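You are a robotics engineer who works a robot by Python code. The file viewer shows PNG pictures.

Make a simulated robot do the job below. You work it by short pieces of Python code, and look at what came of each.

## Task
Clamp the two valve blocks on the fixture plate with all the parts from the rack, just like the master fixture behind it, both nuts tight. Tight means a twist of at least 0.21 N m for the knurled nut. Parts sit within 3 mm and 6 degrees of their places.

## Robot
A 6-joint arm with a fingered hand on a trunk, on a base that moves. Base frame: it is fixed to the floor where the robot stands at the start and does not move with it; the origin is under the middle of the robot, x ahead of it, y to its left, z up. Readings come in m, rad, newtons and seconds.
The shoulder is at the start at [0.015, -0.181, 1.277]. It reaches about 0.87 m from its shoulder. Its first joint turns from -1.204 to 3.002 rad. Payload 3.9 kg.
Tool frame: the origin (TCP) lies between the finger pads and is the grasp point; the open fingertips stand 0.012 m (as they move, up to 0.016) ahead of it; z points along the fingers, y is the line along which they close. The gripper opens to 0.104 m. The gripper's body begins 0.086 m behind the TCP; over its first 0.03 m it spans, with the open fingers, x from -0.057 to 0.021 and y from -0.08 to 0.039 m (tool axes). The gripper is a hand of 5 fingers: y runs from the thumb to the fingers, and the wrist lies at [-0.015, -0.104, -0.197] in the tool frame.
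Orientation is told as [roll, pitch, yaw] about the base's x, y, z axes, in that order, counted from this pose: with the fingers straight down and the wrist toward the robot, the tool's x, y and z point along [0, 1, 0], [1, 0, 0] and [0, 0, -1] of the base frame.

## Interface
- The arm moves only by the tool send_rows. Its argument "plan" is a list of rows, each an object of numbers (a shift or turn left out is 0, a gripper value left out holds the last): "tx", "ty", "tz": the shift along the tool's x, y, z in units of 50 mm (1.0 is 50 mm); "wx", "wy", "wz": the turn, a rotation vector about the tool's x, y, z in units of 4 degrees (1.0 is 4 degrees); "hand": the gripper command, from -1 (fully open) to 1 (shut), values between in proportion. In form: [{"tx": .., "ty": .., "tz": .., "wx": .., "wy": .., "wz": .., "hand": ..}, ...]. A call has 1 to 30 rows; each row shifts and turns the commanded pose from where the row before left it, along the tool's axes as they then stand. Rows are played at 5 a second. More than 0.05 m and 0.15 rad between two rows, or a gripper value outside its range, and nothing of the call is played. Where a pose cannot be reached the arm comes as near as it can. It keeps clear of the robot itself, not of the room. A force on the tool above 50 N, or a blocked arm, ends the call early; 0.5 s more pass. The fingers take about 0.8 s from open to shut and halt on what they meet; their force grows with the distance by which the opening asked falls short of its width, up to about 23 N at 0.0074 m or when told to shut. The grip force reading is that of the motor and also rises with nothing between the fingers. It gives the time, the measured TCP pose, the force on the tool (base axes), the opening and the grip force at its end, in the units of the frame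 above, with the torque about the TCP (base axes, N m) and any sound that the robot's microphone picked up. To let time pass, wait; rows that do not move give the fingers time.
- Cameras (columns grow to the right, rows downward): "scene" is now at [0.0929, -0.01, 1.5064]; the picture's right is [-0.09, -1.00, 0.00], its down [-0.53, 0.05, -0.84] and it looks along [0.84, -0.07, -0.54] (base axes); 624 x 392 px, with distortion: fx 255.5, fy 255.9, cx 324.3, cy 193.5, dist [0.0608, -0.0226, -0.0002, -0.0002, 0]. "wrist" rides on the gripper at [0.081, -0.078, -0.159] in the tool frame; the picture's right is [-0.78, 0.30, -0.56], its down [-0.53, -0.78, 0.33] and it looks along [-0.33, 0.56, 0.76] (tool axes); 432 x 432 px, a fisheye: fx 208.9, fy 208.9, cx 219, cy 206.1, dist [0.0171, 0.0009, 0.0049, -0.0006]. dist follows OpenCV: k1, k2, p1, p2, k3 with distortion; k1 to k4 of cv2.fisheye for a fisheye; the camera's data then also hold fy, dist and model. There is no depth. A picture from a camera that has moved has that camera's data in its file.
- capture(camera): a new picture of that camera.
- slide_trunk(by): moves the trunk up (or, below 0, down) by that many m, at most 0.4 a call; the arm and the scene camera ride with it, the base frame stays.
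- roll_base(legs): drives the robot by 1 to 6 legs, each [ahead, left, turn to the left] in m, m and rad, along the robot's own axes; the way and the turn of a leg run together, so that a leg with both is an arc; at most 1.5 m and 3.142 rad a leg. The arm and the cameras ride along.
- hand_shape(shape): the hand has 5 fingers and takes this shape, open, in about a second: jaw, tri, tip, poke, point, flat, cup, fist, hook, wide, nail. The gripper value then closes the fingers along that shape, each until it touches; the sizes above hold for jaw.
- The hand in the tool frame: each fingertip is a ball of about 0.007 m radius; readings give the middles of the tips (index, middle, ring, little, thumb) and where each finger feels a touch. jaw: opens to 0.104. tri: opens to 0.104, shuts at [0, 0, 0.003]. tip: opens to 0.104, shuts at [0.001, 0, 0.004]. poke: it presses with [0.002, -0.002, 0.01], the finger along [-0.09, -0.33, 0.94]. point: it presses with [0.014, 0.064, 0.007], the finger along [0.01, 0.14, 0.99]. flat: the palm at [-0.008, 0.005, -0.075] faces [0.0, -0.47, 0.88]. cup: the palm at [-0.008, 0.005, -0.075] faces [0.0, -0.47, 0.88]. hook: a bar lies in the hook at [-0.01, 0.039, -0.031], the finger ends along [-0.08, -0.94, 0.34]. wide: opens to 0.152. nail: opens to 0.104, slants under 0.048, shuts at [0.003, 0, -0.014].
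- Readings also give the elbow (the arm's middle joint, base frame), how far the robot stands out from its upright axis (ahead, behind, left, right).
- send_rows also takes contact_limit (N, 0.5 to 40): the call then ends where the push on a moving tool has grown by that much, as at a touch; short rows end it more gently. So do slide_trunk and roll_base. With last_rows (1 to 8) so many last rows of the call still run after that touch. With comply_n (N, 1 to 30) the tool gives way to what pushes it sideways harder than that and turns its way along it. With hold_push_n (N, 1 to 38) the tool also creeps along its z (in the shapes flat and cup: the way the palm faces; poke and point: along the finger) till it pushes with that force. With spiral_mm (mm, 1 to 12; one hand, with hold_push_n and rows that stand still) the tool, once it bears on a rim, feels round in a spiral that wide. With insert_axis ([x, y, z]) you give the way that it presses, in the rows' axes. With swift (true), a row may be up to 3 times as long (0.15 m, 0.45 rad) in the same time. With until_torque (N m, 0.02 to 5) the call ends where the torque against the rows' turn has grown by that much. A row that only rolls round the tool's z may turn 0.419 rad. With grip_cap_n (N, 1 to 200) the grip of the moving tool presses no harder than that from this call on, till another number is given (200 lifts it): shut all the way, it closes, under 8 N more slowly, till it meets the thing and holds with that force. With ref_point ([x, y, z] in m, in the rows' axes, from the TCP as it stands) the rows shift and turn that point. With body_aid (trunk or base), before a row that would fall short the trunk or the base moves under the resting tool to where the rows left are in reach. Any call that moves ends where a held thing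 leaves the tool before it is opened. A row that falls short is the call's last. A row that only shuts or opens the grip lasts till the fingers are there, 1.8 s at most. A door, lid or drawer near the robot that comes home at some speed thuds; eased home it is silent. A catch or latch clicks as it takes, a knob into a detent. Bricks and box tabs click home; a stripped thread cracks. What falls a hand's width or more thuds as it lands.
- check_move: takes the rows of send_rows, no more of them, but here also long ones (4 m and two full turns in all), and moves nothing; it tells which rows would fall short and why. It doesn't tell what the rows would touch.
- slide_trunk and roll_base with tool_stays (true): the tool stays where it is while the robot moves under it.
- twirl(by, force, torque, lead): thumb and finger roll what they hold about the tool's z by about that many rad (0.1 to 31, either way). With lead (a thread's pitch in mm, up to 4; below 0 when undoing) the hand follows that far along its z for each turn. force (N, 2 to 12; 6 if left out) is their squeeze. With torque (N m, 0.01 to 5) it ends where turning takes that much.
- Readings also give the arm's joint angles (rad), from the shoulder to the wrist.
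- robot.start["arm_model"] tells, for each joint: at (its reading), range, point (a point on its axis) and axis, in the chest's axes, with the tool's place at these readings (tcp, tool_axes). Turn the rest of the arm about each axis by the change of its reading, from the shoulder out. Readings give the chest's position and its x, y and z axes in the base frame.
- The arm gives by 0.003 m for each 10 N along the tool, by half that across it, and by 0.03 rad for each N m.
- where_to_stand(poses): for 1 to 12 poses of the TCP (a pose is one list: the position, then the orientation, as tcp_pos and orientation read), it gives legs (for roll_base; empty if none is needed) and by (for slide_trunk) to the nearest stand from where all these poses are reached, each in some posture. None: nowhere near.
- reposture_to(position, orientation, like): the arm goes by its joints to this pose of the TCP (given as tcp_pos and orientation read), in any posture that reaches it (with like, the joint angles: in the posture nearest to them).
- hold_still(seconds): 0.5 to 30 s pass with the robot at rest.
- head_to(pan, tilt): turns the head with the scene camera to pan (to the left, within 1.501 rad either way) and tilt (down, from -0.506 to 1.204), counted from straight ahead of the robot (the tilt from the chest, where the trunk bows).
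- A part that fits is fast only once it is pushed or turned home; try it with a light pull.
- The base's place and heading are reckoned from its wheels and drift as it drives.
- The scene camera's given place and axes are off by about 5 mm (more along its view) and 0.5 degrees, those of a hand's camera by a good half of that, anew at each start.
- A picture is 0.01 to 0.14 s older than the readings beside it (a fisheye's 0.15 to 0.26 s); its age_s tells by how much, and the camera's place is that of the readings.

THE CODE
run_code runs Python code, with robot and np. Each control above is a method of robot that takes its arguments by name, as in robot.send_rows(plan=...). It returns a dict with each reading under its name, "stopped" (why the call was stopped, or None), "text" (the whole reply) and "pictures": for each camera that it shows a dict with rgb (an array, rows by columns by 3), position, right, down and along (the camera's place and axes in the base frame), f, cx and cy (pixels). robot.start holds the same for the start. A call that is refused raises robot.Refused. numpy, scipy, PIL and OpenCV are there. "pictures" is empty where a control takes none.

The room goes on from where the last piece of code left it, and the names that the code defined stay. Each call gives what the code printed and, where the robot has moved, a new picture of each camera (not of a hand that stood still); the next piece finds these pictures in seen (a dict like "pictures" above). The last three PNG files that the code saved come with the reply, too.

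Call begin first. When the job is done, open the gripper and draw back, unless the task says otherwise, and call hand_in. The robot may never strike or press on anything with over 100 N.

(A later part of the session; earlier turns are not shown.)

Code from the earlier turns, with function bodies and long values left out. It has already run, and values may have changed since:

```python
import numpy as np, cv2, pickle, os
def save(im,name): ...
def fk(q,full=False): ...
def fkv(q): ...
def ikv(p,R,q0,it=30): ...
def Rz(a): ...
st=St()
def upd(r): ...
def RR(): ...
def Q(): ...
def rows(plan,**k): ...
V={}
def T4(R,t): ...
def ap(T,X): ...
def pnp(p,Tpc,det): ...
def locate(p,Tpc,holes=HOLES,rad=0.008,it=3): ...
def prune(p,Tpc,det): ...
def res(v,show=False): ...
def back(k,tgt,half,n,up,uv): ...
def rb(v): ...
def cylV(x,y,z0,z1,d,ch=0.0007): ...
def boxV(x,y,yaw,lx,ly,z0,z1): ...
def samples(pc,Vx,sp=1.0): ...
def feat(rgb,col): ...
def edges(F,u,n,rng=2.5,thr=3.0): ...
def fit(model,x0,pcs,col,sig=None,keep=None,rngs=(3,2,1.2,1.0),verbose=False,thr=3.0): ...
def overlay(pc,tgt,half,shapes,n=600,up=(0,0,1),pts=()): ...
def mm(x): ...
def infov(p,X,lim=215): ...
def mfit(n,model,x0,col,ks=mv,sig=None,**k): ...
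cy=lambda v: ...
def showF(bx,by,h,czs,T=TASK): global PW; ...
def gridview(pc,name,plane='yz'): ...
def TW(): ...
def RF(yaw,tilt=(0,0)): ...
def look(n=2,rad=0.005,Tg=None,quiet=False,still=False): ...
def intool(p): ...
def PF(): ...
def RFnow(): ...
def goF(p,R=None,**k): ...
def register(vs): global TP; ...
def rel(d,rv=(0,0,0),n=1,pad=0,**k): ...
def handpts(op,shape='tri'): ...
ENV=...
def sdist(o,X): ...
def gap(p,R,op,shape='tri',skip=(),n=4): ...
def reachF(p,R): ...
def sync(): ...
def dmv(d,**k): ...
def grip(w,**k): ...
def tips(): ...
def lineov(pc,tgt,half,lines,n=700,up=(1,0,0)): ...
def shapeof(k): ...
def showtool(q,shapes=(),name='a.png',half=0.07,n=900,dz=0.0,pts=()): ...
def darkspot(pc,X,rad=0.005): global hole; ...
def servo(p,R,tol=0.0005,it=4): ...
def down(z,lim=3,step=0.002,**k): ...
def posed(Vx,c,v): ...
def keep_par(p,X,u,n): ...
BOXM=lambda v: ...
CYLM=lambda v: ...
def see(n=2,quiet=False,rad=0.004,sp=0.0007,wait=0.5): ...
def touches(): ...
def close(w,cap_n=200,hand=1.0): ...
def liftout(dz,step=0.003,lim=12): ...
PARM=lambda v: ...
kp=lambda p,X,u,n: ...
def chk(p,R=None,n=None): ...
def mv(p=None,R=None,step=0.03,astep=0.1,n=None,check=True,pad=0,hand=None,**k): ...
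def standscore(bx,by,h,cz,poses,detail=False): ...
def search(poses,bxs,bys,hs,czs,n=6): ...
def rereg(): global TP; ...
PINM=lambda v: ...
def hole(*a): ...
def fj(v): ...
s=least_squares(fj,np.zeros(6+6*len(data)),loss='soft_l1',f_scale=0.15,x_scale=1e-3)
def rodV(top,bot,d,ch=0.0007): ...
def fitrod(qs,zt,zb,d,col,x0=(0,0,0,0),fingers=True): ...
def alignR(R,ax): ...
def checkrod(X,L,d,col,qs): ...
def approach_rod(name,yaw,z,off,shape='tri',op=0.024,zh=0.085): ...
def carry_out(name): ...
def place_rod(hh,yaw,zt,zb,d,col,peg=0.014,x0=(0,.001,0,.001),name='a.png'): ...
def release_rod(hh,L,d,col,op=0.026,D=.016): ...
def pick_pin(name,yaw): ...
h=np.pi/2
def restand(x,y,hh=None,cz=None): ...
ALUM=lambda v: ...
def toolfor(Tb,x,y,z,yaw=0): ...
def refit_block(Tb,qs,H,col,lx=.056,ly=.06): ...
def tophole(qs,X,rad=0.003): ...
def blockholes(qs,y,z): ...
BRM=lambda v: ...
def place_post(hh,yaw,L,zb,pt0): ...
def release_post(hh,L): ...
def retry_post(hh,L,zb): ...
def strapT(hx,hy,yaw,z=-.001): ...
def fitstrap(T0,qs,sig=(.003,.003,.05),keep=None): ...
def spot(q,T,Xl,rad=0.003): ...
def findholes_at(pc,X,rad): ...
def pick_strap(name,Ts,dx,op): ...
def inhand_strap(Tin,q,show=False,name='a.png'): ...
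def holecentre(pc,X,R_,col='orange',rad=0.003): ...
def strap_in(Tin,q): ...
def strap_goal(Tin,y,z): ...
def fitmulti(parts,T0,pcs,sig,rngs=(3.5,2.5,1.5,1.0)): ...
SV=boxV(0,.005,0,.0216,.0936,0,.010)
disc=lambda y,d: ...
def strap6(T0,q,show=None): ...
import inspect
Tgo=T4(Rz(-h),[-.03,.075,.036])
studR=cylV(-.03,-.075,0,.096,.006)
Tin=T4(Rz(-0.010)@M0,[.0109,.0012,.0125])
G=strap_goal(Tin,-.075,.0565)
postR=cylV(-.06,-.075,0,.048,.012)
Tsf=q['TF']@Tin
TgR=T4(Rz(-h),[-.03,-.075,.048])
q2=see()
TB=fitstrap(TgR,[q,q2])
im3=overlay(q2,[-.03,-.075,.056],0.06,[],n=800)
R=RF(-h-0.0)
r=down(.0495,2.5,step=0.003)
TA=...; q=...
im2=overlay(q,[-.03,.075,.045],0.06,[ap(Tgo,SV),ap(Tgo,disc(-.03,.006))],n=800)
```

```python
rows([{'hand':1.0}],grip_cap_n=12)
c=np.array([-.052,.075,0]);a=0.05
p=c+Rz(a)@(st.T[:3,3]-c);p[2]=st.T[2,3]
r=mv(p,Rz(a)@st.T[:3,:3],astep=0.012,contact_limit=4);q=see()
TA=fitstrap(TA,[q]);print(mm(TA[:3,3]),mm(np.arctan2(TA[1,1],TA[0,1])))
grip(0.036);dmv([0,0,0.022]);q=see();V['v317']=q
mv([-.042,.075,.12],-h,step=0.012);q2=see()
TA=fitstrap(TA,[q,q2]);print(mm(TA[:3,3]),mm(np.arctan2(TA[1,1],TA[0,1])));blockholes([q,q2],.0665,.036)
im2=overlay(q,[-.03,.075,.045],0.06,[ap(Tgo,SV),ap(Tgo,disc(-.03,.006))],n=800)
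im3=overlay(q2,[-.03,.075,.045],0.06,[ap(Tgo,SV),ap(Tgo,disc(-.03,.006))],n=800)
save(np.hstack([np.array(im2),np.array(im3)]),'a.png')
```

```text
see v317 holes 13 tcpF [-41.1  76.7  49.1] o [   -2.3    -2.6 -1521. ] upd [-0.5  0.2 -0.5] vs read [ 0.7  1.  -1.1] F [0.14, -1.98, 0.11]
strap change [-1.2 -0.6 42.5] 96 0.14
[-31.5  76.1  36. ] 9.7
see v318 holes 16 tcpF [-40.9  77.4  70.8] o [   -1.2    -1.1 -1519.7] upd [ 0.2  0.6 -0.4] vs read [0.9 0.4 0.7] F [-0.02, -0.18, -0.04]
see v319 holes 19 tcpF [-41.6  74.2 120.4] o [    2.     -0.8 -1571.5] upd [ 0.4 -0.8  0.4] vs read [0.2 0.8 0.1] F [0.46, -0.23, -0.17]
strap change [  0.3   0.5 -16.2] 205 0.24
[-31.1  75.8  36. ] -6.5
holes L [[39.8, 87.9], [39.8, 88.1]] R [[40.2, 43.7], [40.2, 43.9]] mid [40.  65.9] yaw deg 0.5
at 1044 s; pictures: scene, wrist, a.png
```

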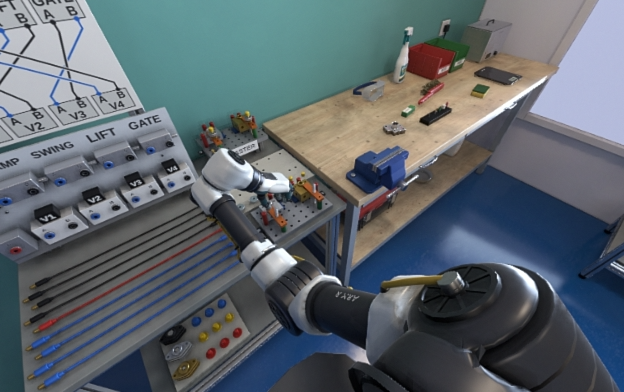

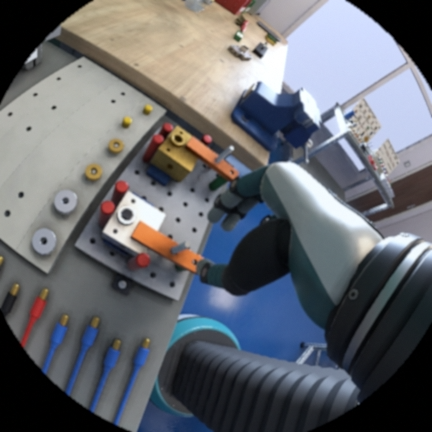

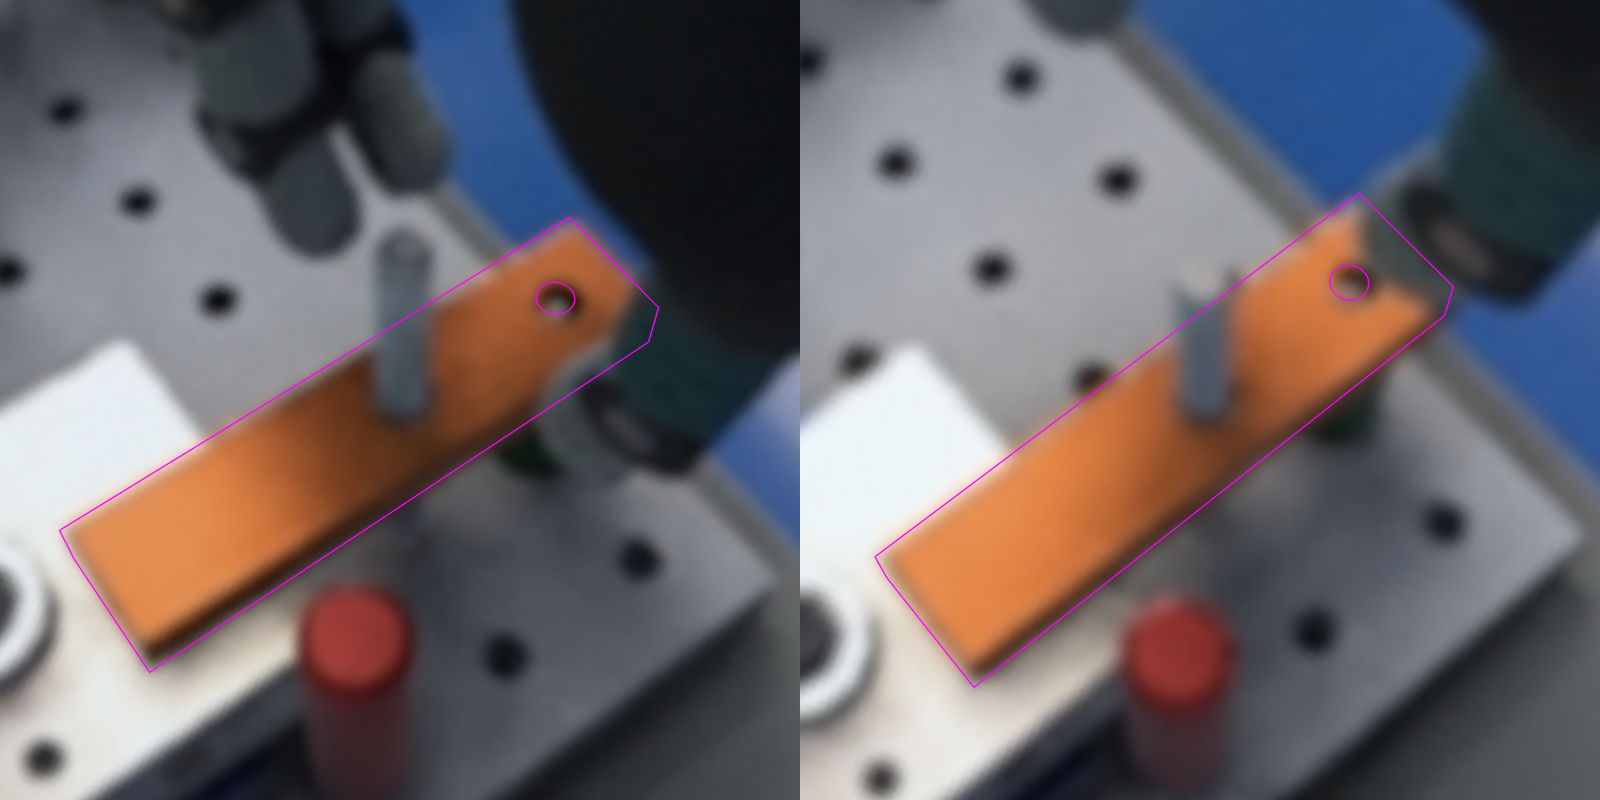

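```python
for nm,X,z,op in [('w0',(.11,.028),.012,.032),('w1',(.11,-.028),.012,.032),('nut0',(.11,.14),.014,.040),('nut1',(.1157,.084),.014,.040),('cap0',(.1257,-.0805),.013,.024),('cap1',(.1163,-.1335),.013,.024)]:
    print(nm,[(round(y,1),)+gap(np.array([X[0],X[1],z]),RF(y),op,'tri',skip=(nm,'rack','table'),n=1)[0][:2] for y in np.arange(-1.6,1.7,0.4)])
for nm,X,z,op in [('studL',(-.03,.075),.058,.034),('studR',(-.03,-.075),.070,.034)]:
    print(nm,[(round(y,1),)+gap(np.array([X[0],X[1],z]),RF(y),op,'tri',skip=(nm,'sAP','sBP'),n=1)[0][:2] for y in np.arange(-1.6,1.7,0.4)])
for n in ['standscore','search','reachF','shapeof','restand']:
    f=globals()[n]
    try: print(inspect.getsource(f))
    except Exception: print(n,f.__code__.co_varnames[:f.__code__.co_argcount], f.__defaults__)
```

```text
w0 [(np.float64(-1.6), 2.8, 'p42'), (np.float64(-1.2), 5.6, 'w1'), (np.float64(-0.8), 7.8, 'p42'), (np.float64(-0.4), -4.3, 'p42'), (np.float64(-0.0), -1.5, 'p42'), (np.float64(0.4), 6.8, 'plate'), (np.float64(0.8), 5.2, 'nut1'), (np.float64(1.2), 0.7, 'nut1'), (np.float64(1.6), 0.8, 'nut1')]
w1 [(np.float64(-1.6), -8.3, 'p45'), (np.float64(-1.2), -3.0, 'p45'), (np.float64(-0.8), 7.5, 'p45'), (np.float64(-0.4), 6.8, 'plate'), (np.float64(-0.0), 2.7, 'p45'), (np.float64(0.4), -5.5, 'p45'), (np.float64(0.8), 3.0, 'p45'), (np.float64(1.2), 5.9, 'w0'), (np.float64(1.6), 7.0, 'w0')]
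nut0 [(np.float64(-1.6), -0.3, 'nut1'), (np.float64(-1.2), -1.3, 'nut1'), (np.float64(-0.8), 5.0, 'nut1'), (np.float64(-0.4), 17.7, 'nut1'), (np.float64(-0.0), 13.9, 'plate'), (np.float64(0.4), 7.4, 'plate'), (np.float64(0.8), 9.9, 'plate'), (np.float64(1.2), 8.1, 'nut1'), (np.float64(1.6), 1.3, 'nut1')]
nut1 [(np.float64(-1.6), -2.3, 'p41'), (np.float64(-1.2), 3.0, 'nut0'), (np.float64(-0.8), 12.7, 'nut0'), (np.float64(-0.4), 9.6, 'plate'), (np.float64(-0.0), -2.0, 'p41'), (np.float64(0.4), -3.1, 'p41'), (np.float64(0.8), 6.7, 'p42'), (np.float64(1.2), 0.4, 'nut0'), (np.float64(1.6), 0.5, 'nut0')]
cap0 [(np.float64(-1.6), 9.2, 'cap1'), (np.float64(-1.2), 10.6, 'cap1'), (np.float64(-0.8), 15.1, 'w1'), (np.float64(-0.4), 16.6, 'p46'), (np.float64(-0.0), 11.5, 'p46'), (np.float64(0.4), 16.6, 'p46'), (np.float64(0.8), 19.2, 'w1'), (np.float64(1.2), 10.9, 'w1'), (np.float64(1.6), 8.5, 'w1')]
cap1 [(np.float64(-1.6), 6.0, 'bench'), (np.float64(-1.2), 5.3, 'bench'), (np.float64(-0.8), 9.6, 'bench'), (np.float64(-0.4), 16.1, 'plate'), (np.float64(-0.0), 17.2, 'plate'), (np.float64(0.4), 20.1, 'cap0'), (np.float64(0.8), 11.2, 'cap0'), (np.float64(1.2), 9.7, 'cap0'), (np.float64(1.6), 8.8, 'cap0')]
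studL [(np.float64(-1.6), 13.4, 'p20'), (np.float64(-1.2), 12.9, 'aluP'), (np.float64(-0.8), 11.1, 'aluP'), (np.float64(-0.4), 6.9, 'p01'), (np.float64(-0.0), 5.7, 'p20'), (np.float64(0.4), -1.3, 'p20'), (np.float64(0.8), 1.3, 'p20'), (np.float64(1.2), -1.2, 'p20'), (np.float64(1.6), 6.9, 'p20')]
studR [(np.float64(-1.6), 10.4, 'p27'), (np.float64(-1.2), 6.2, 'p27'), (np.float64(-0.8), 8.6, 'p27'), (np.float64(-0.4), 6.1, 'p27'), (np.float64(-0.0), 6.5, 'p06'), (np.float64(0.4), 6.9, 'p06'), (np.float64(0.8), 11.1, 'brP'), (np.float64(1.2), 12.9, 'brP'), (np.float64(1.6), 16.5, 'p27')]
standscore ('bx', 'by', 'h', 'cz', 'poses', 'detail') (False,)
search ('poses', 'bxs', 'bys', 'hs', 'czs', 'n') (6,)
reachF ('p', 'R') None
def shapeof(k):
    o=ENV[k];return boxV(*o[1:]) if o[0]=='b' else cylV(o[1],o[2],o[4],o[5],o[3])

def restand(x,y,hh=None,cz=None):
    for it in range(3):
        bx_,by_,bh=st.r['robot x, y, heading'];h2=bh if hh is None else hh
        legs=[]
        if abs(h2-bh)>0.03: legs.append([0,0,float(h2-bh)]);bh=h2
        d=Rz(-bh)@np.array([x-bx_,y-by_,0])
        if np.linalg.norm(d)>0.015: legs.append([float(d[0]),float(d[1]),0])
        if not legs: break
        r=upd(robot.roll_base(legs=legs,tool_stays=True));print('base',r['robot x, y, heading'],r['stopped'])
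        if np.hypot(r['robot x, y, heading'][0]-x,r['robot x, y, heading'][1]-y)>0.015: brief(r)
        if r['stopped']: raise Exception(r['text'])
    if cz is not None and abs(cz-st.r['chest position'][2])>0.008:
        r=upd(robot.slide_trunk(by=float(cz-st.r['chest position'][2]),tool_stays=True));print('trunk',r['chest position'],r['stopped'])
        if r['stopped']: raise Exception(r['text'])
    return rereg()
at 1044 s; pictures: none, as the robot has not moved
```

```python
poses=[[.11,.028,.012,-.8],[.11,-.028,.012,-.8],[.11,.028,.12,-.8],[.11,-.028,.12,-.8],[-.03,.075,.055,-.8],[-.03,-.075,.065,-.8],[-.03,.075,.13,-.8],[-.03,-.075,.13,-.8]]
print(search(poses,np.arange(.5,.66,.03),np.arange(.2,.46,.04),[-.1,0.02,0.15,0.3],[1.345]))
posesN=[[.11,.14,.014,-.55],[.1157,.084,.014,-.75],[.11,.14,.12,-.55],[-.03,.075,.065,-.8],[-.03,-.075,.075,-.8],[-.03,.075,.13,-.8],[-.03,-.075,.13,-.8]]
print(search(posesN,np.arange(.5,.66,.03),np.arange(.2,.46,.04),[-.1,0.02,0.15,0.3],[1.345]))
```

```text
Traceback (most recent call last):
  File "code132", line 2, in <module>
    print(search(poses,np.arange(.5,.66,.03),np.arange(.2,.46,.04),[-.1,0.02,0.15,0.3],[1.345]))
          ~~~~~~^^^^^^^^^^^^^^^^^^^^^^^^^^^^^^^^^^^^^^^^^^^^^^^^^^^^^^^^^^^^^^^^^^^^^^^^^^^^^^^
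TypeError: list indices must be integers or slices, not tuple
at 1044 s; pictures: none, as the robot has not moved
```

```python
poses=np.array(poses)
print(search(poses,np.arange(.5,.66,.03),np.arange(.2,.46,.04),[-.1,0.02,0.15,0.3],[1.345]))
posesN=np.array([[.11,.14,.014,-.55],[.1157,.084,.014,-.75],[.11,.14,.12,-.55],[-.03,.075,.065,-.8],[-.03,-.075,.075,-.8],[-.03,.075,.13,-.8],[-.03,-.075,.13,-.8]])
print(search(posesN,np.arange(.5,.66,.03),np.arange(.2,.46,.04),[-.1,0.02,0.15,0.3],[1.345]))
print(standscore(.5,.36,.02,1.345,poses,True))
```

```text
Traceback (most recent call last):
  File "code133", line 2, in <module>
    print(search(poses,np.arange(.5,.66,.03),np.arange(.2,.46,.04),[-.1,0.02,0.15,0.3],[1.345]))
          ~~~~~~^^^^^^^^^^^^^^^^^^^^^^^^^^^^^^^^^^^^^^^^^^^^^^^^^^^^^^^^^^^^^^^^^^^^^^^^^^^^^^^
ValueError: matmul: Input operand 1 has a mismatch in its core dimension 0, with gufunc signature (n?,k),(k,m?)->(n?,m?) (size 4 is different from 3)
at 1044 s; pictures: none, as the robot has not moved
```

```python
import traceback
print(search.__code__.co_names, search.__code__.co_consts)
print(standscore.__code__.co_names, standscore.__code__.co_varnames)
for P in (poses,[list(p) for p in poses]):
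    try: print(standscore(.5,.36,.02,1.345,P,True))
    except Exception: traceback.print_exc()
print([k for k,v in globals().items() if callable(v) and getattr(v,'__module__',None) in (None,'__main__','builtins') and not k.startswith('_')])
```

```text
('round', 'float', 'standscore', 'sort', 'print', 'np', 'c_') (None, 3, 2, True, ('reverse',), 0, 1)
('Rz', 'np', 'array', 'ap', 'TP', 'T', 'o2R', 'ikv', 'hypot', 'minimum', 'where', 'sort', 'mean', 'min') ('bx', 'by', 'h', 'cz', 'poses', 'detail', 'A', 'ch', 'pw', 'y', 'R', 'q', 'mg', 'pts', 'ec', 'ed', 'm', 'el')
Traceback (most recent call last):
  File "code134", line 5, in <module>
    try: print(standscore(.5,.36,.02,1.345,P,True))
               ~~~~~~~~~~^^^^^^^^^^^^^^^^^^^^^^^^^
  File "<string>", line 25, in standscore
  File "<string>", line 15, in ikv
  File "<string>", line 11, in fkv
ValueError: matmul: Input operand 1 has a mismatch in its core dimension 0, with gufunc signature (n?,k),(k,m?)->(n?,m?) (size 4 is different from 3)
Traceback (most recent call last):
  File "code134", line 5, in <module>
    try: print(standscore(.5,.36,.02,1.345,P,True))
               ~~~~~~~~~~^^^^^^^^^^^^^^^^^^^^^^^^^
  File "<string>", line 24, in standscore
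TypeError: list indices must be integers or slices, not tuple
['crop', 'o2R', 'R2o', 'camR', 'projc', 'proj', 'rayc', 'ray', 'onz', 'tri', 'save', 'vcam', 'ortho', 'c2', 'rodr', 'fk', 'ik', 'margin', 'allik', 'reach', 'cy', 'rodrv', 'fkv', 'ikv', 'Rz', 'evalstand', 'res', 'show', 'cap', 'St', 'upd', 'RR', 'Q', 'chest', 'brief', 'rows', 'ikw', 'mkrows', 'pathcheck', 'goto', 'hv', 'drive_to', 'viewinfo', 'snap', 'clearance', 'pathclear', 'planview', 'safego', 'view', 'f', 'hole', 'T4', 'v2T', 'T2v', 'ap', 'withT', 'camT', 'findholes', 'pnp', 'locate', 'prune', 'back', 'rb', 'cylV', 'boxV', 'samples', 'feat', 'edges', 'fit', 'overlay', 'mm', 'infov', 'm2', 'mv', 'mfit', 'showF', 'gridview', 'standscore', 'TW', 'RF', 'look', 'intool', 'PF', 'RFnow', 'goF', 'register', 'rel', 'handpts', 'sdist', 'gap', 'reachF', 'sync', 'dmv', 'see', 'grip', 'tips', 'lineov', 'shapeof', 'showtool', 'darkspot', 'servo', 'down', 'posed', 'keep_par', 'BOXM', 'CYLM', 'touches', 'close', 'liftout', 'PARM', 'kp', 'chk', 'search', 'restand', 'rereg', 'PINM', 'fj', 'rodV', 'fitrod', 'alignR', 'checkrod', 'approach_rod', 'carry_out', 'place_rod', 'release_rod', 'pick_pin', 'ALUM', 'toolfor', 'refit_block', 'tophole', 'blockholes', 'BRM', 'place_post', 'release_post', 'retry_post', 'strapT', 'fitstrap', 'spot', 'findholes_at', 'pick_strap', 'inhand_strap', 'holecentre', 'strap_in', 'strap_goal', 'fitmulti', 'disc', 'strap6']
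at 1044 s; pictures: none, as the robot has not moved
```

```python
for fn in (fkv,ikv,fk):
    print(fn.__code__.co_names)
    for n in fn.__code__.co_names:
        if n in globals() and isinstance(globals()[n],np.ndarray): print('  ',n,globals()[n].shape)
print(robot.start['arm_model'])
```

```text
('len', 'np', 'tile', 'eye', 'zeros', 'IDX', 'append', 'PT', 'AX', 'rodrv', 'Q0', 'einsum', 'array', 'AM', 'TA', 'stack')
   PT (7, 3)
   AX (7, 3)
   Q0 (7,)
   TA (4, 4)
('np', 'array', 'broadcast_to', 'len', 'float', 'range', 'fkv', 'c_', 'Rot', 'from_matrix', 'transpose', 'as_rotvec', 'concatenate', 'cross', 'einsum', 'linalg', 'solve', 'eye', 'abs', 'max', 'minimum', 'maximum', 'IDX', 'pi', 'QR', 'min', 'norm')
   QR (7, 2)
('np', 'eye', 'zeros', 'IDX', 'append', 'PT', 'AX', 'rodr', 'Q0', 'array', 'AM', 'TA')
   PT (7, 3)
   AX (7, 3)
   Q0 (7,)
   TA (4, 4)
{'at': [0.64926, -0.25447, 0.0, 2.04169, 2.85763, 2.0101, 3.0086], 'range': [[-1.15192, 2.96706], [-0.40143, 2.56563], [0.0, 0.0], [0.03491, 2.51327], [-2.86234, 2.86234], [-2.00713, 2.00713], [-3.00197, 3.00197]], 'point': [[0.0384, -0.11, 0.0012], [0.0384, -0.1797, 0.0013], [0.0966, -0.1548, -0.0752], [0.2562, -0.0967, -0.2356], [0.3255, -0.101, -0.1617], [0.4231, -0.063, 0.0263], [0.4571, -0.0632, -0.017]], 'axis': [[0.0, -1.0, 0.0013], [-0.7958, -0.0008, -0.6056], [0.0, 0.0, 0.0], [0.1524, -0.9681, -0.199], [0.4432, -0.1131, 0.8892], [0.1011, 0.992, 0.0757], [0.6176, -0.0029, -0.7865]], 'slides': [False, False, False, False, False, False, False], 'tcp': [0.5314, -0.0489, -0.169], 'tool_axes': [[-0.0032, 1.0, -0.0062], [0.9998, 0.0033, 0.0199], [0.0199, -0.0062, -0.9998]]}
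at 1044 s; pictures: none, as the robot has not moved
```

```python
TstrapA=TA.copy();TstrapB=TB.copy()
TA=np.array(robot.start['arm_model']['tool_axes']).T
print(fk(Q()) if callable(Q) else None)
print(st.r['text'])
print(search(poses,np.arange(.5,.66,.03),np.arange(.2,.46,.04),[-.1,0.02,0.15,0.3],[1.345]))
print(search(posesN,np.arange(.5,.66,.03),np.arange(.2,.46,.04),[-.1,0.02,0.15,0.3],[1.345]))
print(standscore(.5,.36,.02,1.345,poses,True))
# check that no other helper global was overwritten by an array of mine
import types
used={}
for k,v in list(globals().items()):
    if isinstance(v,types.FunctionType):
        for n in v.__code__.co_names:
            if n in ('M0','G','T','R','c','a','p','e','q','q2','r','im','im2','im3','ims','TB','Tgo','TgR','Tsf','studL','studR','postL','postR','yw','poses','P','fn','f','n','k','X','z','op','nm','dx','pc'): used.setdefault(n,[]).append(k)
print({k:v for k,v in used.items() if k!='T'})
```

```text
1.345), (0.206, np.float64(0.56), 0.36, 0.02, 1.345), (0.206, np.float64(0.53), 0.4, 0.15, 1.345), (0.202, np.float64(0.5900000000000001), 0.44, -0.1, 1.345), (0.165, np.float64(0.5900000000000001), 0.4, -0.1, 1.345), (0.162, np.float64(0.5900000000000001), 0.36, 0.02, 1.345), (0.157, np.float64(0.5900000000000001), 0.32, 0.15, 1.345), (0.154, np.float64(0.53), 0.24, 0.3, 1.345), (0.145, np.float64(0.5), 0.28, 0.15, 1.345), (0.14, np.float64(0.6200000000000001), 0.4, -0.1, 1.345), (0.14, np.float64(0.5), 0.2, 0.3, 1.345), (0.135, np.float64(0.53), 0.28, 0.15, 1.345), (0.134, np.float64(0.56), 0.44, 0.02, 1.345), (0.114, np.float64(0.53), 0.32, 0.02, 1.345), (0.11, np.float64(0.6500000000000001), 0.4, -0.1, 1.345), (0.11, np.float64(0.6200000000000001), 0.36, 0.02, 1.345), (0.11, np.float64(0.5), 0.32, 0.15, 1.345), (0.101, np.float64(0.5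), 0.24, 0.15, 1.345), (0.085, np.float64(0.6200000000000001), 0.32, 0.15, 1.345), (0.067, np.float64(0.53), 0.36, 0.02, 1.345), (0.063, np.float64(0.6500000000000001), 0.36, 0.02, 1.345), (0.055, np.float64(0.56), 0.36, -0.1, 1.345), (0.05, np.float64(0.56), 0.32, 0.02, 1.345), (0.049, np.float64(0.56), 0.24, 0.3, 1.345), (0.026, np.float64(0.56), 0.28, 0.15, 1.345), (0.013, np.float64(0.5), 0.2, 0.15, 1.345), (0.007, np.float64(0.53), 0.2, 0.3, 1.345), (0.002, np.float64(0.53), 0.24, 0.15, 1.345), (0.001, np.float64(0.53), 0.28, 0.02, 1.345), (-0.001, np.float64(0.5900000000000001), 0.36, -0.1, 1.345), (-0.037, np.float64(0.56), 0.4, -0.1, 1.345), (-0.046, np.float64(0.5900000000000001), 0.32, 0.02, 1.345), (-0.054, np.float64(0.5900000000000001), 0.24, 0.3, 1.345), (-0.073, np.float64(0.56), 0.32, -0.1, 1.345), (-0.079, np.float64(0.6200000000000001), 0.36, -0.1, 1.345), (-0.079, np.float64(0.5900000000000001), 0.28, 0.15, 1.345), (-0.097, np.float64(0.56), 0.28, 0.02, 1.345), (-0.098, np.float64(0.53), 0.2, 0.15, 1.345), (-0.099, np.float64(0.53), 0.24, 0.02, 1.345), (-0.129, np.float64(0.56), 0.2, 0.3, 1.345), (-0.134, np.float64(0.56), 0.24, 0.15, 1.345), (-0.14, np.float64(0.6200000000000001), 0.32, 0.02, 1.345), (-0.152, np.float64(0.6500000000000001), 0.36, -0.1, 1.345), (-0.174, np.float64(0.5900000000000001), 0.32, -0.1, 1.345), (-0.175, np.float64(0.6200000000000001), 0.28, 0.15, 1.345), (-0.178, np.float64(0.53), 0.2, 0.02, 1.345), (-0.189, np.float64(0.56), 0.28, -0.1, 1.345), (-0.194, np.float64(0.53), 0.24, -0.1, 1.345), (-0.222, np.float64(0.6500000000000001), 0.32, 0.02, 1.345), (-0.227, np.float64(0.5900000000000001), 0.28, 0.02, 1.345), (-0.228, np.float64(0.56), 0.24, 0.02, 1.345), (-0.251, np.float64(0.56), 0.2, 0.15, 1.345), (-0.269, np.float64(0.5900000000000001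), 0.2, 0.3, 1.345), (-0.271, np.float64(0.5900000000000001), 0.24, 0.15, 1.345), (-0.283, np.float64(0.6500000000000001), 0.28, 0.15, 1.345), (-0.291, np.float64(0.6200000000000001), 0.32, -0.1, 1.345), (-0.295, np.float64(0.56), 0.24, -0.1, 1.345), (-0.329, np.float64(0.5900000000000001), 0.28, -0.1, 1.345), (-0.338, np.float64(0.56), 0.2, 0.02, 1.345), (-0.356, np.float64(0.6200000000000001), 0.28, 0.02, 1.345), (-0.376, np.float64(0.5900000000000001), 0.24, 0.02, 1.345), (-0.384, np.float64(0.56), 0.2, -0.1, 1.345), (-0.407, np.float64(0.6500000000000001), 0.32, -0.1, 1.345), (-0.407, np.float64(0.6200000000000001), 0.24, 0.15, 1.345), (-0.409, np.float64(0.5900000000000001), 0.2, 0.15, 1.345), (-0.41, np.float64(0.6200000000000001), 0.2, 0.3, 1.345), (-0.454, np.float64(0.5900000000000001), 0.24, -0.1, 1.345), (-0.469, np.float64(0.6200000000000001), 0.28, -0.1, 1.345), (-0.492, np.float64(0.6500000000000001), 0.28, 0.02, 1.345), (-0.504, np.float64(0.5900000000000001), 0.2, 0.02, 1.345), (-0.533, np.float64(0.6200000000000001), 0.24, 0.02, 1.345), (-0.54, np.float64(0.5900000000000001), 0.2, -0.1, 1.345), (-0.548, np.float64(0.6500000000000001), 0.24, 0.15, 1.345), (-0.576, np.float64(0.6500000000000001), 0.2, 0.3, 1.345), (-0.576, np.float64(0.6200000000000001), 0.2, 0.15, 1.345), (-0.607, np.float64(0.6200000000000001), 0.24, -0.1, 1.345), (-0.621, np.float64(0.6500000000000001), 0.28, -0.1, 1.345), (-0.662, np.float64(0.6200000000000001), 0.2, 0.02, 1.345), (-0.665, np.float64(0.6200000000000001), 0.2, -0.1, 1.345), (-0.706, np.float64(0.6500000000000001), 0.24, 0.02, 1.345), (-0.717, np.float64(0.6500000000000001), 0.2, -0.1, 1.345), (-0.738, np.float64(0.6500000000000001), 0.24, -0.1, 1.345), (-0.758, np.float64(0.6500000000000001), 0.2, 0.15, 1.345), (-0.783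, np.float64(0.6500000000000001), 0.2, 0.02, 1.345), (-5.864, np.float64(0.6500000000000001), 0.44, 0.02, 1.345), (-5.868, np.float64(0.5900000000000001), 0.44, 0.15, 1.345), (-5.875, np.float64(0.5900000000000001), 0.4, 0.15, 1.345), (-5.881, np.float64(0.6200000000000001), 0.4, 0.15, 1.345), (-5.889, np.float64(0.53), 0.4, 0.3, 1.345), (-5.889, np.float64(0.53), 0.36, 0.3, 1.345), (-5.894, np.float64(0.56), 0.36, 0.3, 1.345), (-5.895, np.float64(0.53), 0.44, 0.3, 1.345), (-5.904, np.float64(0.56), 0.32, 0.3, 1.345), (-5.906, np.float64(0.6200000000000001), 0.36, 0.15, 1.345), (-5.907, np.float64(0.53), 0.44, 0.15, 1.345), (-5.908, np.float64(0.6500000000000001), 0.36, 0.15, 1.345), (-5.931, np.float64(0.5), 0.36, 0.15, 1.345), (-5.94, np.float64(0.53), 0.4, 0.02, 1.345), (-5.942, np.float64(0.5), 0.4, 0.3, 1.345), (-5.947, np.float64(0.5900000000000001), 0.28, 0.3, 1.345), (-5.959, np.float64(0.56), 0.44, -0.1, 1.345), (-5.965, np.float64(0.6200000000000001), 0.28, 0.3, 1.345), (-6.004, np.float64(0.6500000000000001), 0.32, 0.15, 1.345), (-6.039, np.float64(0.53), 0.28, -0.1, 1.345), (-6.08, np.float64(0.6200000000000001), 0.24, 0.3, 1.345), (-6.086, np.float64(0.53), 0.2, -0.1, 1.345), (-6.127, np.float64(0.6500000000000001), 0.24, 0.3, 1.345), (-7.443, np.float64(0.6200000000000001), 0.44, 0.15, 1.345), (-7.449, np.float64(0.56), 0.4, 0.3, 1.345), (-7.451, np.float64(0.5900000000000001), 0.4, 0.3, 1.345), (-7.454, np.float64(0.5), 0.4, 0.15, 1.345), (-7.461, np.float64(0.6500000000000001), 0.44, 0.15, 1.345), (-7.461, np.float64(0.6500000000000001), 0.4, 0.15, 1.345), (-7.463, np.float64(0.5), 0.32, 0.02, 1.345), (-7.465, np.float64(0.53), 0.44, 0.02, 1.345), (-7.469, np.float64(0.5900000000000001), 0.36, 0.3, 1.345), (-7.47, np.float64(0.6200000000000001), 0.36, 0.3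, 1.345), (-7.473, np.float64(0.5), 0.36, 0.02, 1.345), (-7.476, np.float64(0.5900000000000001), 0.32, 0.3, 1.345), (-7.476, np.float64(0.53), 0.36, -0.1, 1.345), (-7.476, np.float64(0.5), 0.44, 0.3, 1.345), (-7.478, np.float64(0.6200000000000001), 0.32, 0.3, 1.345), (-7.478, np.float64(0.5), 0.44, 0.15, 1.345), (-7.48, np.float64(0.6500000000000001), 0.36, 0.3, 1.345), (-7.48, np.float64(0.6500000000000001), 0.32, 0.3, 1.345), (-7.48, np.float64(0.53), 0.4, -0.1, 1.345), (-7.484, np.float64(0.5), 0.28, 0.02, 1.345), (-7.493, np.float64(0.5), 0.28, -0.1, 1.345), (-7.497, np.float64(0.6500000000000001), 0.28, 0.3, 1.345), (-7.5, np.float64(0.53), 0.32, -0.1, 1.345), (-7.501, np.float64(0.5), 0.4, 0.02, 1.345), (-7.501, np.float64(0.5), 0.24, 0.02, 1.345), (-7.508, np.float64(0.5), 0.24, -0.1, 1.345), (-7.509, np.float64(0.5), 0.32, -0.1, 1.345), (-7.514, np.float64(0.5), 0.2, 0.02, 1.345), (-7.52, np.float64(0.5), 0.2, -0.1, 1.345), (-9.0, np.float64(0.6500000000000001), 0.44, 0.3, 1.345), (-9.0, np.float64(0.6500000000000001), 0.4, 0.3, 1.345), (-9.0, np.float64(0.6200000000000001), 0.44, 0.3, 1.345), (-9.0, np.float64(0.6200000000000001), 0.4, 0.3, 1.345), (-9.0, np.float64(0.5900000000000001), 0.44, 0.3, 1.345), (-9.0, np.float64(0.56), 0.44, 0.3, 1.345), (-9.0, np.float64(0.53), 0.44, -0.1, 1.345), (-9.0, np.float64(0.5), 0.44, 0.02, 1.345), (-9.0, np.float64(0.5), 0.44, -0.1, 1.345), (-9.0, np.float64(0.5), 0.4, -0.1, 1.345), (-9.0, np.float64(0.5), 0.36, -0.1, 1.345)]
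Traceback (most recent call last):
  File "code136", line 6, in <module>
    print(search(posesN,np.arange(.5,.66,.03),np.arange(.2,.46,.04),[-.1,0.02,0.15,0.3],[1.345]))
                 ^^^^^^
NameError: name 'posesN' is not defined
at 1044 s; pictures: none, as the robot has not moved
```

```python
posesN=np.array([[.11,.14,.014,-.55],[.1157,.084,.014,-.75],[.11,.14,.12,-.55],[-.03,.075,.065,-.8],[-.03,-.075,.075,-.8],[-.03,.075,.13,-.8],[-.03,-.075,.13,-.8]])
posesC=np.array([[.1257,-.0805,.013,-.6],[.1163,-.1335,.013,-.5],[.1163,-.1335,.12,-.5],[-.03,.075,.085,-.8],[-.03,-.075,.095,-.8],[-.03,.075,.14,-.8],[-.03,-.075,.14,-.8]])
for P in (poses,posesN,posesC):
    _=search(P,np.arange(.5,.66,.03),np.arange(.24,.46,.04),[-.1,0.02,0.15,0.3],[1.345],4)
import types
used={}
for k,v in list(globals().items()):
    if isinstance(v,types.FunctionType):
        for n in v.__code__.co_names:
            if n in ('M0','G','R','c','a','p','e','q','q2','r','im','im2','im3','ims','TB','Tgo','TgR','Tsf','studL','studR','postL','postR','yw','poses','P','fn','f','n','k','X','z','op','nm','dx','pc'): used.setdefault(n,[]).append(k)
print(used)
```

```text
(0.379, np.float64(0.6200000000000001), 0.44, 0.02, 1.345)
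(0.347, np.float64(0.6500000000000001), 0.44, -0.1, 1.345)
(0.345, np.float64(0.5900000000000001), 0.44, 0.02, 1.345)
(0.335, np.float64(0.5900000000000001), 0.4, 0.02, 1.345)
[[ 0.11   0.028  0.012 -0.8    0.566  0.805  0.171  1.074  1.109]
 [ 0.11  -0.028  0.012 -0.8    0.486  0.812  0.141  1.091  0.995]
 [ 0.11   0.028  0.12  -0.8    0.577  0.816  0.155  1.087  1.386]
 [ 0.11  -0.028  0.12  -0.8    0.651  0.814  0.119  1.104  1.296]
 [-0.03   0.075  0.055 -0.8    0.545  0.667  0.159  1.031  1.879]
 [-0.03  -0.075  0.065 -0.8    0.8    0.647  0.016  1.12   1.712]
 [-0.03   0.075  0.13  -0.8    0.31   0.692  0.138  1.042  2.039]
 [-0.03  -0.075  0.13  -0.8    0.649  0.644 -0.029  1.181  1.864]]
(0.39, np.float64(0.56), 0.44, 0.15, 1.345)
(0.386, np.float64(0.5900000000000001), 0.44, 0.02, 1.345)
(0.376, np.float64(0.6200000000000001), 0.44, 0.02, 1.345)
(0.359, np.float64(0.56), 0.4, 0.02, 1.345)
[[ 0.11   0.14   0.014 -0.55   0.565  0.784  0.215  1.074  1.107]
 [ 0.116  0.084  0.014 -0.75   0.456  0.803  0.197  1.092  0.951]
 [ 0.11   0.14   0.12  -0.55   0.607  0.798  0.204  1.087  1.377]
 [-0.03   0.075  0.065 -0.8    0.524  0.661  0.12   1.053  1.794]
 [-0.03  -0.075  0.075 -0.8    0.841  0.645 -0.003  1.153  1.618]
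 [-0.03   0.075  0.13  -0.8    0.34   0.679  0.097  1.07   1.934]
 [-0.03  -0.075  0.13  -0.8    0.763  0.645 -0.042  1.224  1.75 ]]
(0.285, np.float64(0.6200000000000001), 0.4, 0.02, 1.345)
(0.273, np.float64(0.5900000000000001), 0.36, 0.15, 1.345)
(0.252, np.float64(0.56), 0.36, 0.15, 1.345)
(0.249, np.float64(0.5), 0.24, 0.3, 1.345)
[[ 0.126 -0.08   0.013 -0.6    0.431  0.822  0.088  1.105  0.916]
 [ 0.116 -0.134  0.013 -0.5    0.336  0.827  0.059  1.127  0.779]
 [ 0.116 -0.134  0.12  -0.5    0.589  0.81   0.03   1.135  1.141]
 [-0.03   0.075  0.085 -0.8    0.351  0.683  0.164  1.022  1.962]
 [-0.03  -0.075  0.095 -0.8    0.642  0.648 -0.018  1.114  1.866]
 [-0.03   0.075  0.14  -0.8    0.255  0.709  0.157  1.028  2.064]
 [-0.03  -0.075  0.14  -0.8    0.55   0.65  -0.048  1.15   1.964]]
{'r': ['upd', 'RR', 'Q', 'chest', 'brief', 'drive_to', 'snap', 'f', 'look', 'see', 'tips', 'down', 'touches', 'restand', 'pick_pin', 'pick_strap'], 'P': ['pathcheck', 'goto', 'snap', 'pathclear', 'safego', 'TW', 'PF'], 'n': ['look', 'see']}
at 1044 s; pictures: none, as the robot has not moved
```

```python
print(mm(PF()))
mv([0,.05,.15],-1.1);mv([.04,.03,.15],-0.8);see()
restand(0.605,0.415,0.02)
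grip(0.032)
mv([.11,.028,.11],-0.8);q=see();V['v320']=q
mv([.11,.028,.07],-0.8,step=0.012);q2=see();V['v321']=q2
def fitcyl(name,qs,d,z0,z1,col,free=True,keep=None):
    o=ENV[name]
    m=lambda v:cylV(v[0],v[1],v[2],v[3],v[4],0.0004)
    v,inf=fit(m,[o[1],o[2],z0,z1,d],qs,col,sig=[.003,.003,.002,.002,.002] if free else [.003,.003,1e-5,1e-5,1e-5],keep=keep)
    print(name,mm(v),inf['n'],inf['rms']);return v,m(v)
v,s=fitcyl('w0',[q,q2,V['v288'],V['v316'],V['v307']],.024,.005,.011,'yellow')
v1,s1=fitcyl('w1',[q,q2,V['v288'],V['v316'],V['v307']],.024,.005,.011,'yellow')
save(np.hstack([np.array(overlay(q2,[.11,0,.01],0.06,[s,s1],n=800)),np.array(overlay(q2,[.11,0,.01],0.06,[],n=800))]),'a.png')
```

```text
Traceback (most recent call last):
  File "code138", line 1, in <module>
    print(mm(PF()))
             ~~^^
TypeError: 'numpy.ndarray' object is not callable
at 1044 s; pictures: none, as the robot has not moved
```

```python
import dis
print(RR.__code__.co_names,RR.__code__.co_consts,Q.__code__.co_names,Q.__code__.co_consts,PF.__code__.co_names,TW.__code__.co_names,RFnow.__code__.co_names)
dis.dis(PF);dis.dis(TW)
print(list(st.r.keys()))
# names of globals that functions call
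for k,v in list(globals().items()):
    if isinstance(v,types.FunctionType):
        for ins in dis.get_instructions(v):
            if ins.opname=='LOAD_GLOBAL' and len(ins.argval)<=4 and ins.argval in globals():
                used.setdefault('G:'+ins.argval,set()).add(k)
print({k[2:]:(type(globals()[k[2:]]).__name__,getattr(globals()[k[2:]],'shape','')) for k in used if k.startswith('G:')})
```

```text
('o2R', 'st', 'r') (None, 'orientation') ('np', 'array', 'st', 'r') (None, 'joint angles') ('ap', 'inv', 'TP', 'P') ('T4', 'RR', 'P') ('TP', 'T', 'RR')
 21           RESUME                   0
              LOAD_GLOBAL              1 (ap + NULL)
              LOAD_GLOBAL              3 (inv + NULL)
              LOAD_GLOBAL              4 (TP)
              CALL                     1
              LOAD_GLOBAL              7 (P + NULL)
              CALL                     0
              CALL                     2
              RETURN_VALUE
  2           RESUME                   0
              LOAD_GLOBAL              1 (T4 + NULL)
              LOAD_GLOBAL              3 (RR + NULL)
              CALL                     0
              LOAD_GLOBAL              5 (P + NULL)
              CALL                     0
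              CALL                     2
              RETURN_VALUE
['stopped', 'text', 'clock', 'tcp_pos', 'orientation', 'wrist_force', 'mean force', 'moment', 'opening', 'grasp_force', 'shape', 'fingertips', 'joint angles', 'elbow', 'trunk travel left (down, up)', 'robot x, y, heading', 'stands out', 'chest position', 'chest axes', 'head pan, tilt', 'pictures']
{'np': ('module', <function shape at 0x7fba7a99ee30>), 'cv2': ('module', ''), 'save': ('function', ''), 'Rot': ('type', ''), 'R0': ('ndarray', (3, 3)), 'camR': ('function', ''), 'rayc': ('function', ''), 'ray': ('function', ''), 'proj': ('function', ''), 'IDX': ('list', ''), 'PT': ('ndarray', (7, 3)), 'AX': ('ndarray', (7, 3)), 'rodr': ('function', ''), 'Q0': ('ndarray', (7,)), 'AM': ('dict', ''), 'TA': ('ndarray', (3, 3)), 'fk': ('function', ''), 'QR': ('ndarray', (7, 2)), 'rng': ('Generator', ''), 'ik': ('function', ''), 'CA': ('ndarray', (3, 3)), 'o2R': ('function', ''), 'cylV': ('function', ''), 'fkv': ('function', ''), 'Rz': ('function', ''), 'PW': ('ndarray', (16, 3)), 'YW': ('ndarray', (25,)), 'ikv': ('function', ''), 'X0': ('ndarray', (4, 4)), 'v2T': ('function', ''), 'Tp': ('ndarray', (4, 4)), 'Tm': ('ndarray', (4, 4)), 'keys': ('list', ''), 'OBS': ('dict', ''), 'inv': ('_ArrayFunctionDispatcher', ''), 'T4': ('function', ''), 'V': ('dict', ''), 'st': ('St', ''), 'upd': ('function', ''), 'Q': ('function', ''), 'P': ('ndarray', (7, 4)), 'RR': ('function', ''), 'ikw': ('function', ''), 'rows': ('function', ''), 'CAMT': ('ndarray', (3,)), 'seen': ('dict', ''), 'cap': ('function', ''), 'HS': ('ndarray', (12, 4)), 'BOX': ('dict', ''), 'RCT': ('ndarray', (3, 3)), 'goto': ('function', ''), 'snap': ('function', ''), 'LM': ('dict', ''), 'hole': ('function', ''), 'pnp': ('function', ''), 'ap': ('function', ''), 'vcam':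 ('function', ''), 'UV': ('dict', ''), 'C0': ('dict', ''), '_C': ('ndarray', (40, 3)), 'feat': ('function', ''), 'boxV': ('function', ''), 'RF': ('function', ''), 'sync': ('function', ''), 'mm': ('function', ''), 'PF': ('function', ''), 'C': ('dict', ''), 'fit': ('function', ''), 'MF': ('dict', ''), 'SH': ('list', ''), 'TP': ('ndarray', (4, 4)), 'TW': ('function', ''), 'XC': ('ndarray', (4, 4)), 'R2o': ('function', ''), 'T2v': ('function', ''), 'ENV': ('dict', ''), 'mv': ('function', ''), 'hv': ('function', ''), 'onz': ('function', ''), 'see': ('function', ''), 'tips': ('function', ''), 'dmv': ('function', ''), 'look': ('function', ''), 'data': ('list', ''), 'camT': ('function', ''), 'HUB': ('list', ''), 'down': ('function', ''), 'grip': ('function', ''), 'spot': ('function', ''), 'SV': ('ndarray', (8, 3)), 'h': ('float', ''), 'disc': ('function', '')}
at 1044 s; pictures: none, as the robot has not moved
```

```python
P=lambda: np.array(st.r['tcp_pos'],float)
print(mm(PF()),mm(st.T[:3,3]));assert np.linalg.norm(PF()-st.T[:3,3])<0.005
mv([0,.05,.15],-1.1);mv([.04,.03,.15],-0.8);see()
restand(0.605,0.415,0.02)
grip(0.032)
mv([.11,.028,.11],-0.8);q=see();V['v320']=q
mv([.11,.028,.07],-0.8,step=0.012);q2=see();V['v321']=q2
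def fitcyl(name,qs,d,z0,z1,col,free=True,keep=None):
    o=ENV[name]
    m=lambda v:cylV(v[0],v[1],v[2],v[3],v[4],0.0004)
    v,inf=fit(m,[o[1],o[2],z0,z1,d],qs,col,sig=[.003,.003,.002,.002,.002] if free else [.003,.003,1e-5,1e-5,1e-5],keep=keep)
    print(name,mm(v),inf['n'],inf['rms']);return v,m(v)
v,s=fitcyl('w0',[q,q2,V['v288'],V['v316'],V['v307']],.024,.005,.011,'yellow')
v1,s1=fitcyl('w1',[q,q2,V['v288'],V['v316'],V['v307']],.024,.005,.011,'yellow')
save(np.hstack([np.array(overlay(q2,[.11,0,.01],0.06,[s,s1],n=800)),np.array(overlay(q2,[.11,0,.01],0.06,[],n=800))]),'a.png')
```

```text
[-41.8  73.4 120.3] [-41.6  74.2 120.4]
see v320 holes 26 tcpF [ 39.5  29.1 150.2] o [  -3.    -2.1 -800.8] upd [-0.5 -0.9  0.2] vs read [ 0.1  0.5 -0.1] F [-0.17, 0.28, 0.41]
base [0.6062, 0.4152, 0.018] None
look v321 pnp 10 0.07 tcpF [ 38.1  27.5 149.6] o [  -7.7    8.8 -804.7] pnp-read [ 2.2  0.9 -0.6] [ 7.5  8.6 -3.2]
see v322 holes 30 tcpF [109.6  28.7 111.6] o [   4.8  -13.3 -802. ] upd [-0.4  0.7  1.6] vs read [-0.8 -0.8 -0.4] F [-0.12, -0.07, 0.04]
see v323 holes 23 tcpF [109.6  28.2  68.9] o [   0.6    0.4 -793.6] upd [-0.4  0.2 -1.1] vs read [-1.1  0.   0.9] F [0.28, 0.29, 0.15]
w0 [110.   28.    7.9  11.6  23. ] 324 0.21
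w1 [110.  -27.9   8.2  11.2  23. ] 274 0.17
at 1056 s; pictures: scene, wrist, a.png
```

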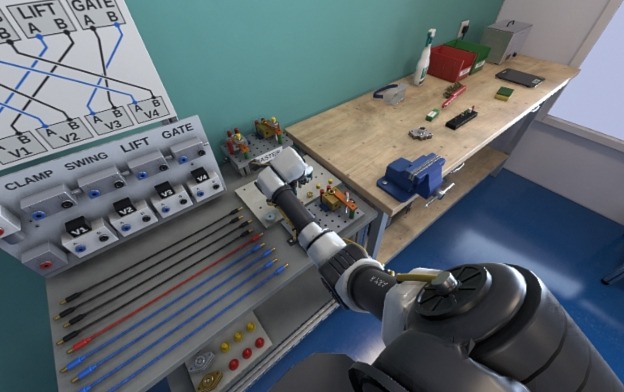

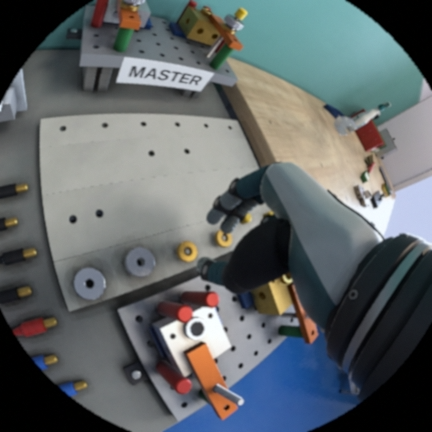

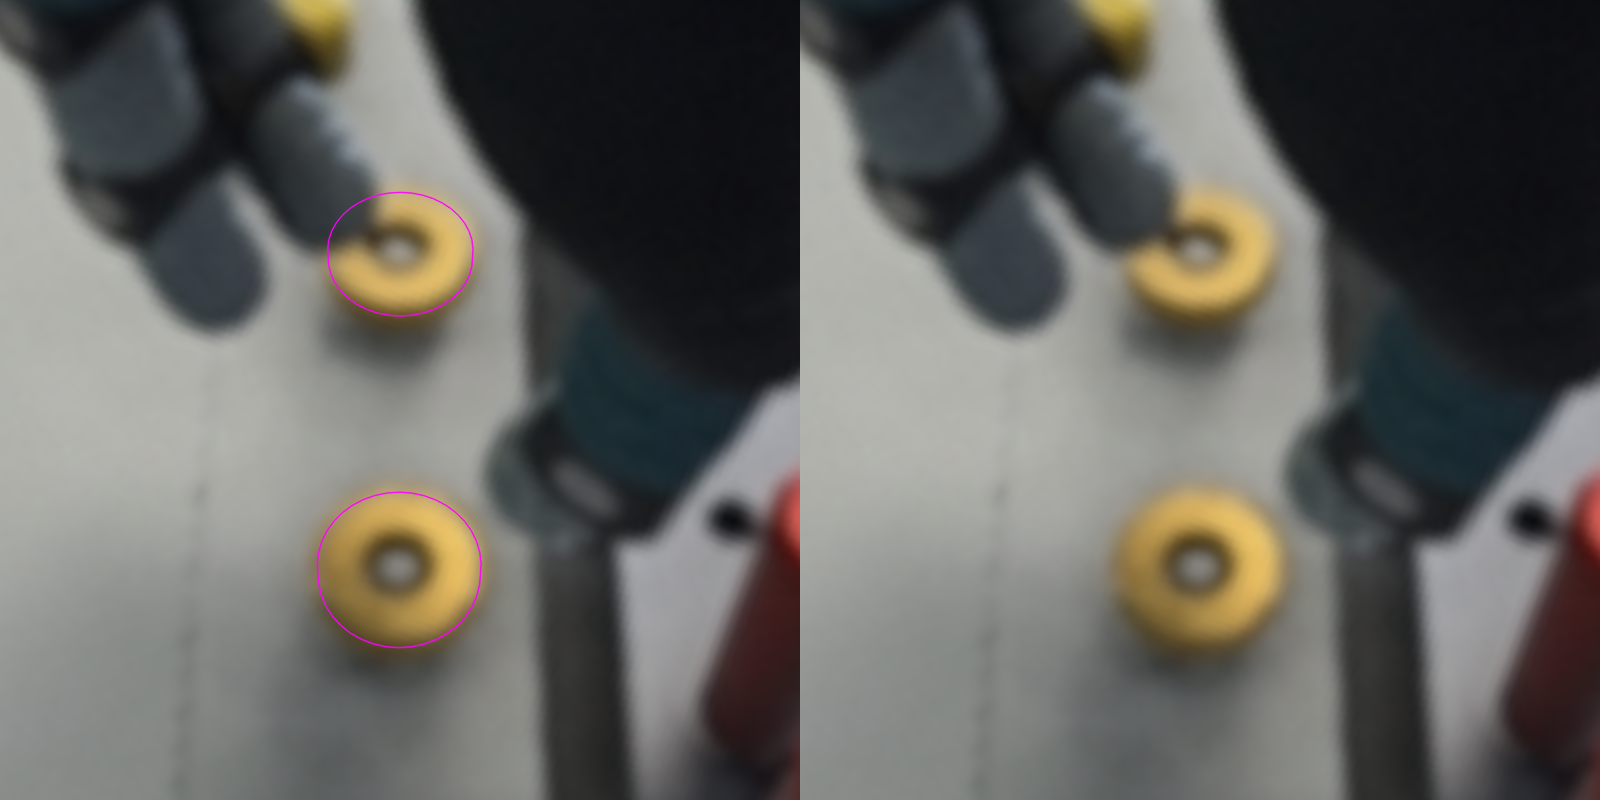

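```python
def pick_disc(name,X,yaw,z,op,w,off=(0,0.001),cap_n=7,shape='tri',zh=0.07):
    R=RF(yaw);p=np.array([X[0],X[1],0])-R@[off[0],off[1],0]
    grip(op)
    g=min(gap(p+[0,0,zz],R,op,shape,skip=(name,'rack','table'),n=1)[0] for zz in np.arange(z,0.11,0.004));print('gap',g)
    mv(p+[0,0,zh],R,step=0.012);see(quiet=True);mv(p+[0,0,z+0.020],R,step=0.006);see(quiet=True,sp=0.0012)
    for i in range(3):
        e=p[:2]-st.T[:2,3]
        if np.abs(e).max()<0.0006:break
        dmv([e[0],e[1],0]);see(quiet=True,sp=0.0012)
    r=down(z,2.5,step=0.003);a=see(sp=0.0012);print(touches())
    if st.T[2,3]>z+0.002: raise Exception('stopped high')
    e=p-st.T[:3,3]+[0,0,z]
    if np.abs(e).max()>0.0007: dmv(e);a=see(sp=0.0012)
    return a
a=pick_disc('w0',(.11,.028),-0.8,.0125,.032,.024)
showtool(a,[s],half=0.04,n=800)
```

```text
gap (7.5, 'p42', 'thumb')
down -> [110.1  27.8  12.6] F [-0.17, -0.17, 0.22] M [0.01, 0.02, 0.01] []
see v327 holes 16 tcpF [109.4  28.3  13. ] o [   1.4    1.7 -802.4] upd [ 0.6 -0.4  0.5] vs read [-0.8  0.5  0.3] F [-0.09, -0.21, -0.19]
[]
at 1064 s; pictures: scene, wrist, a.png
```

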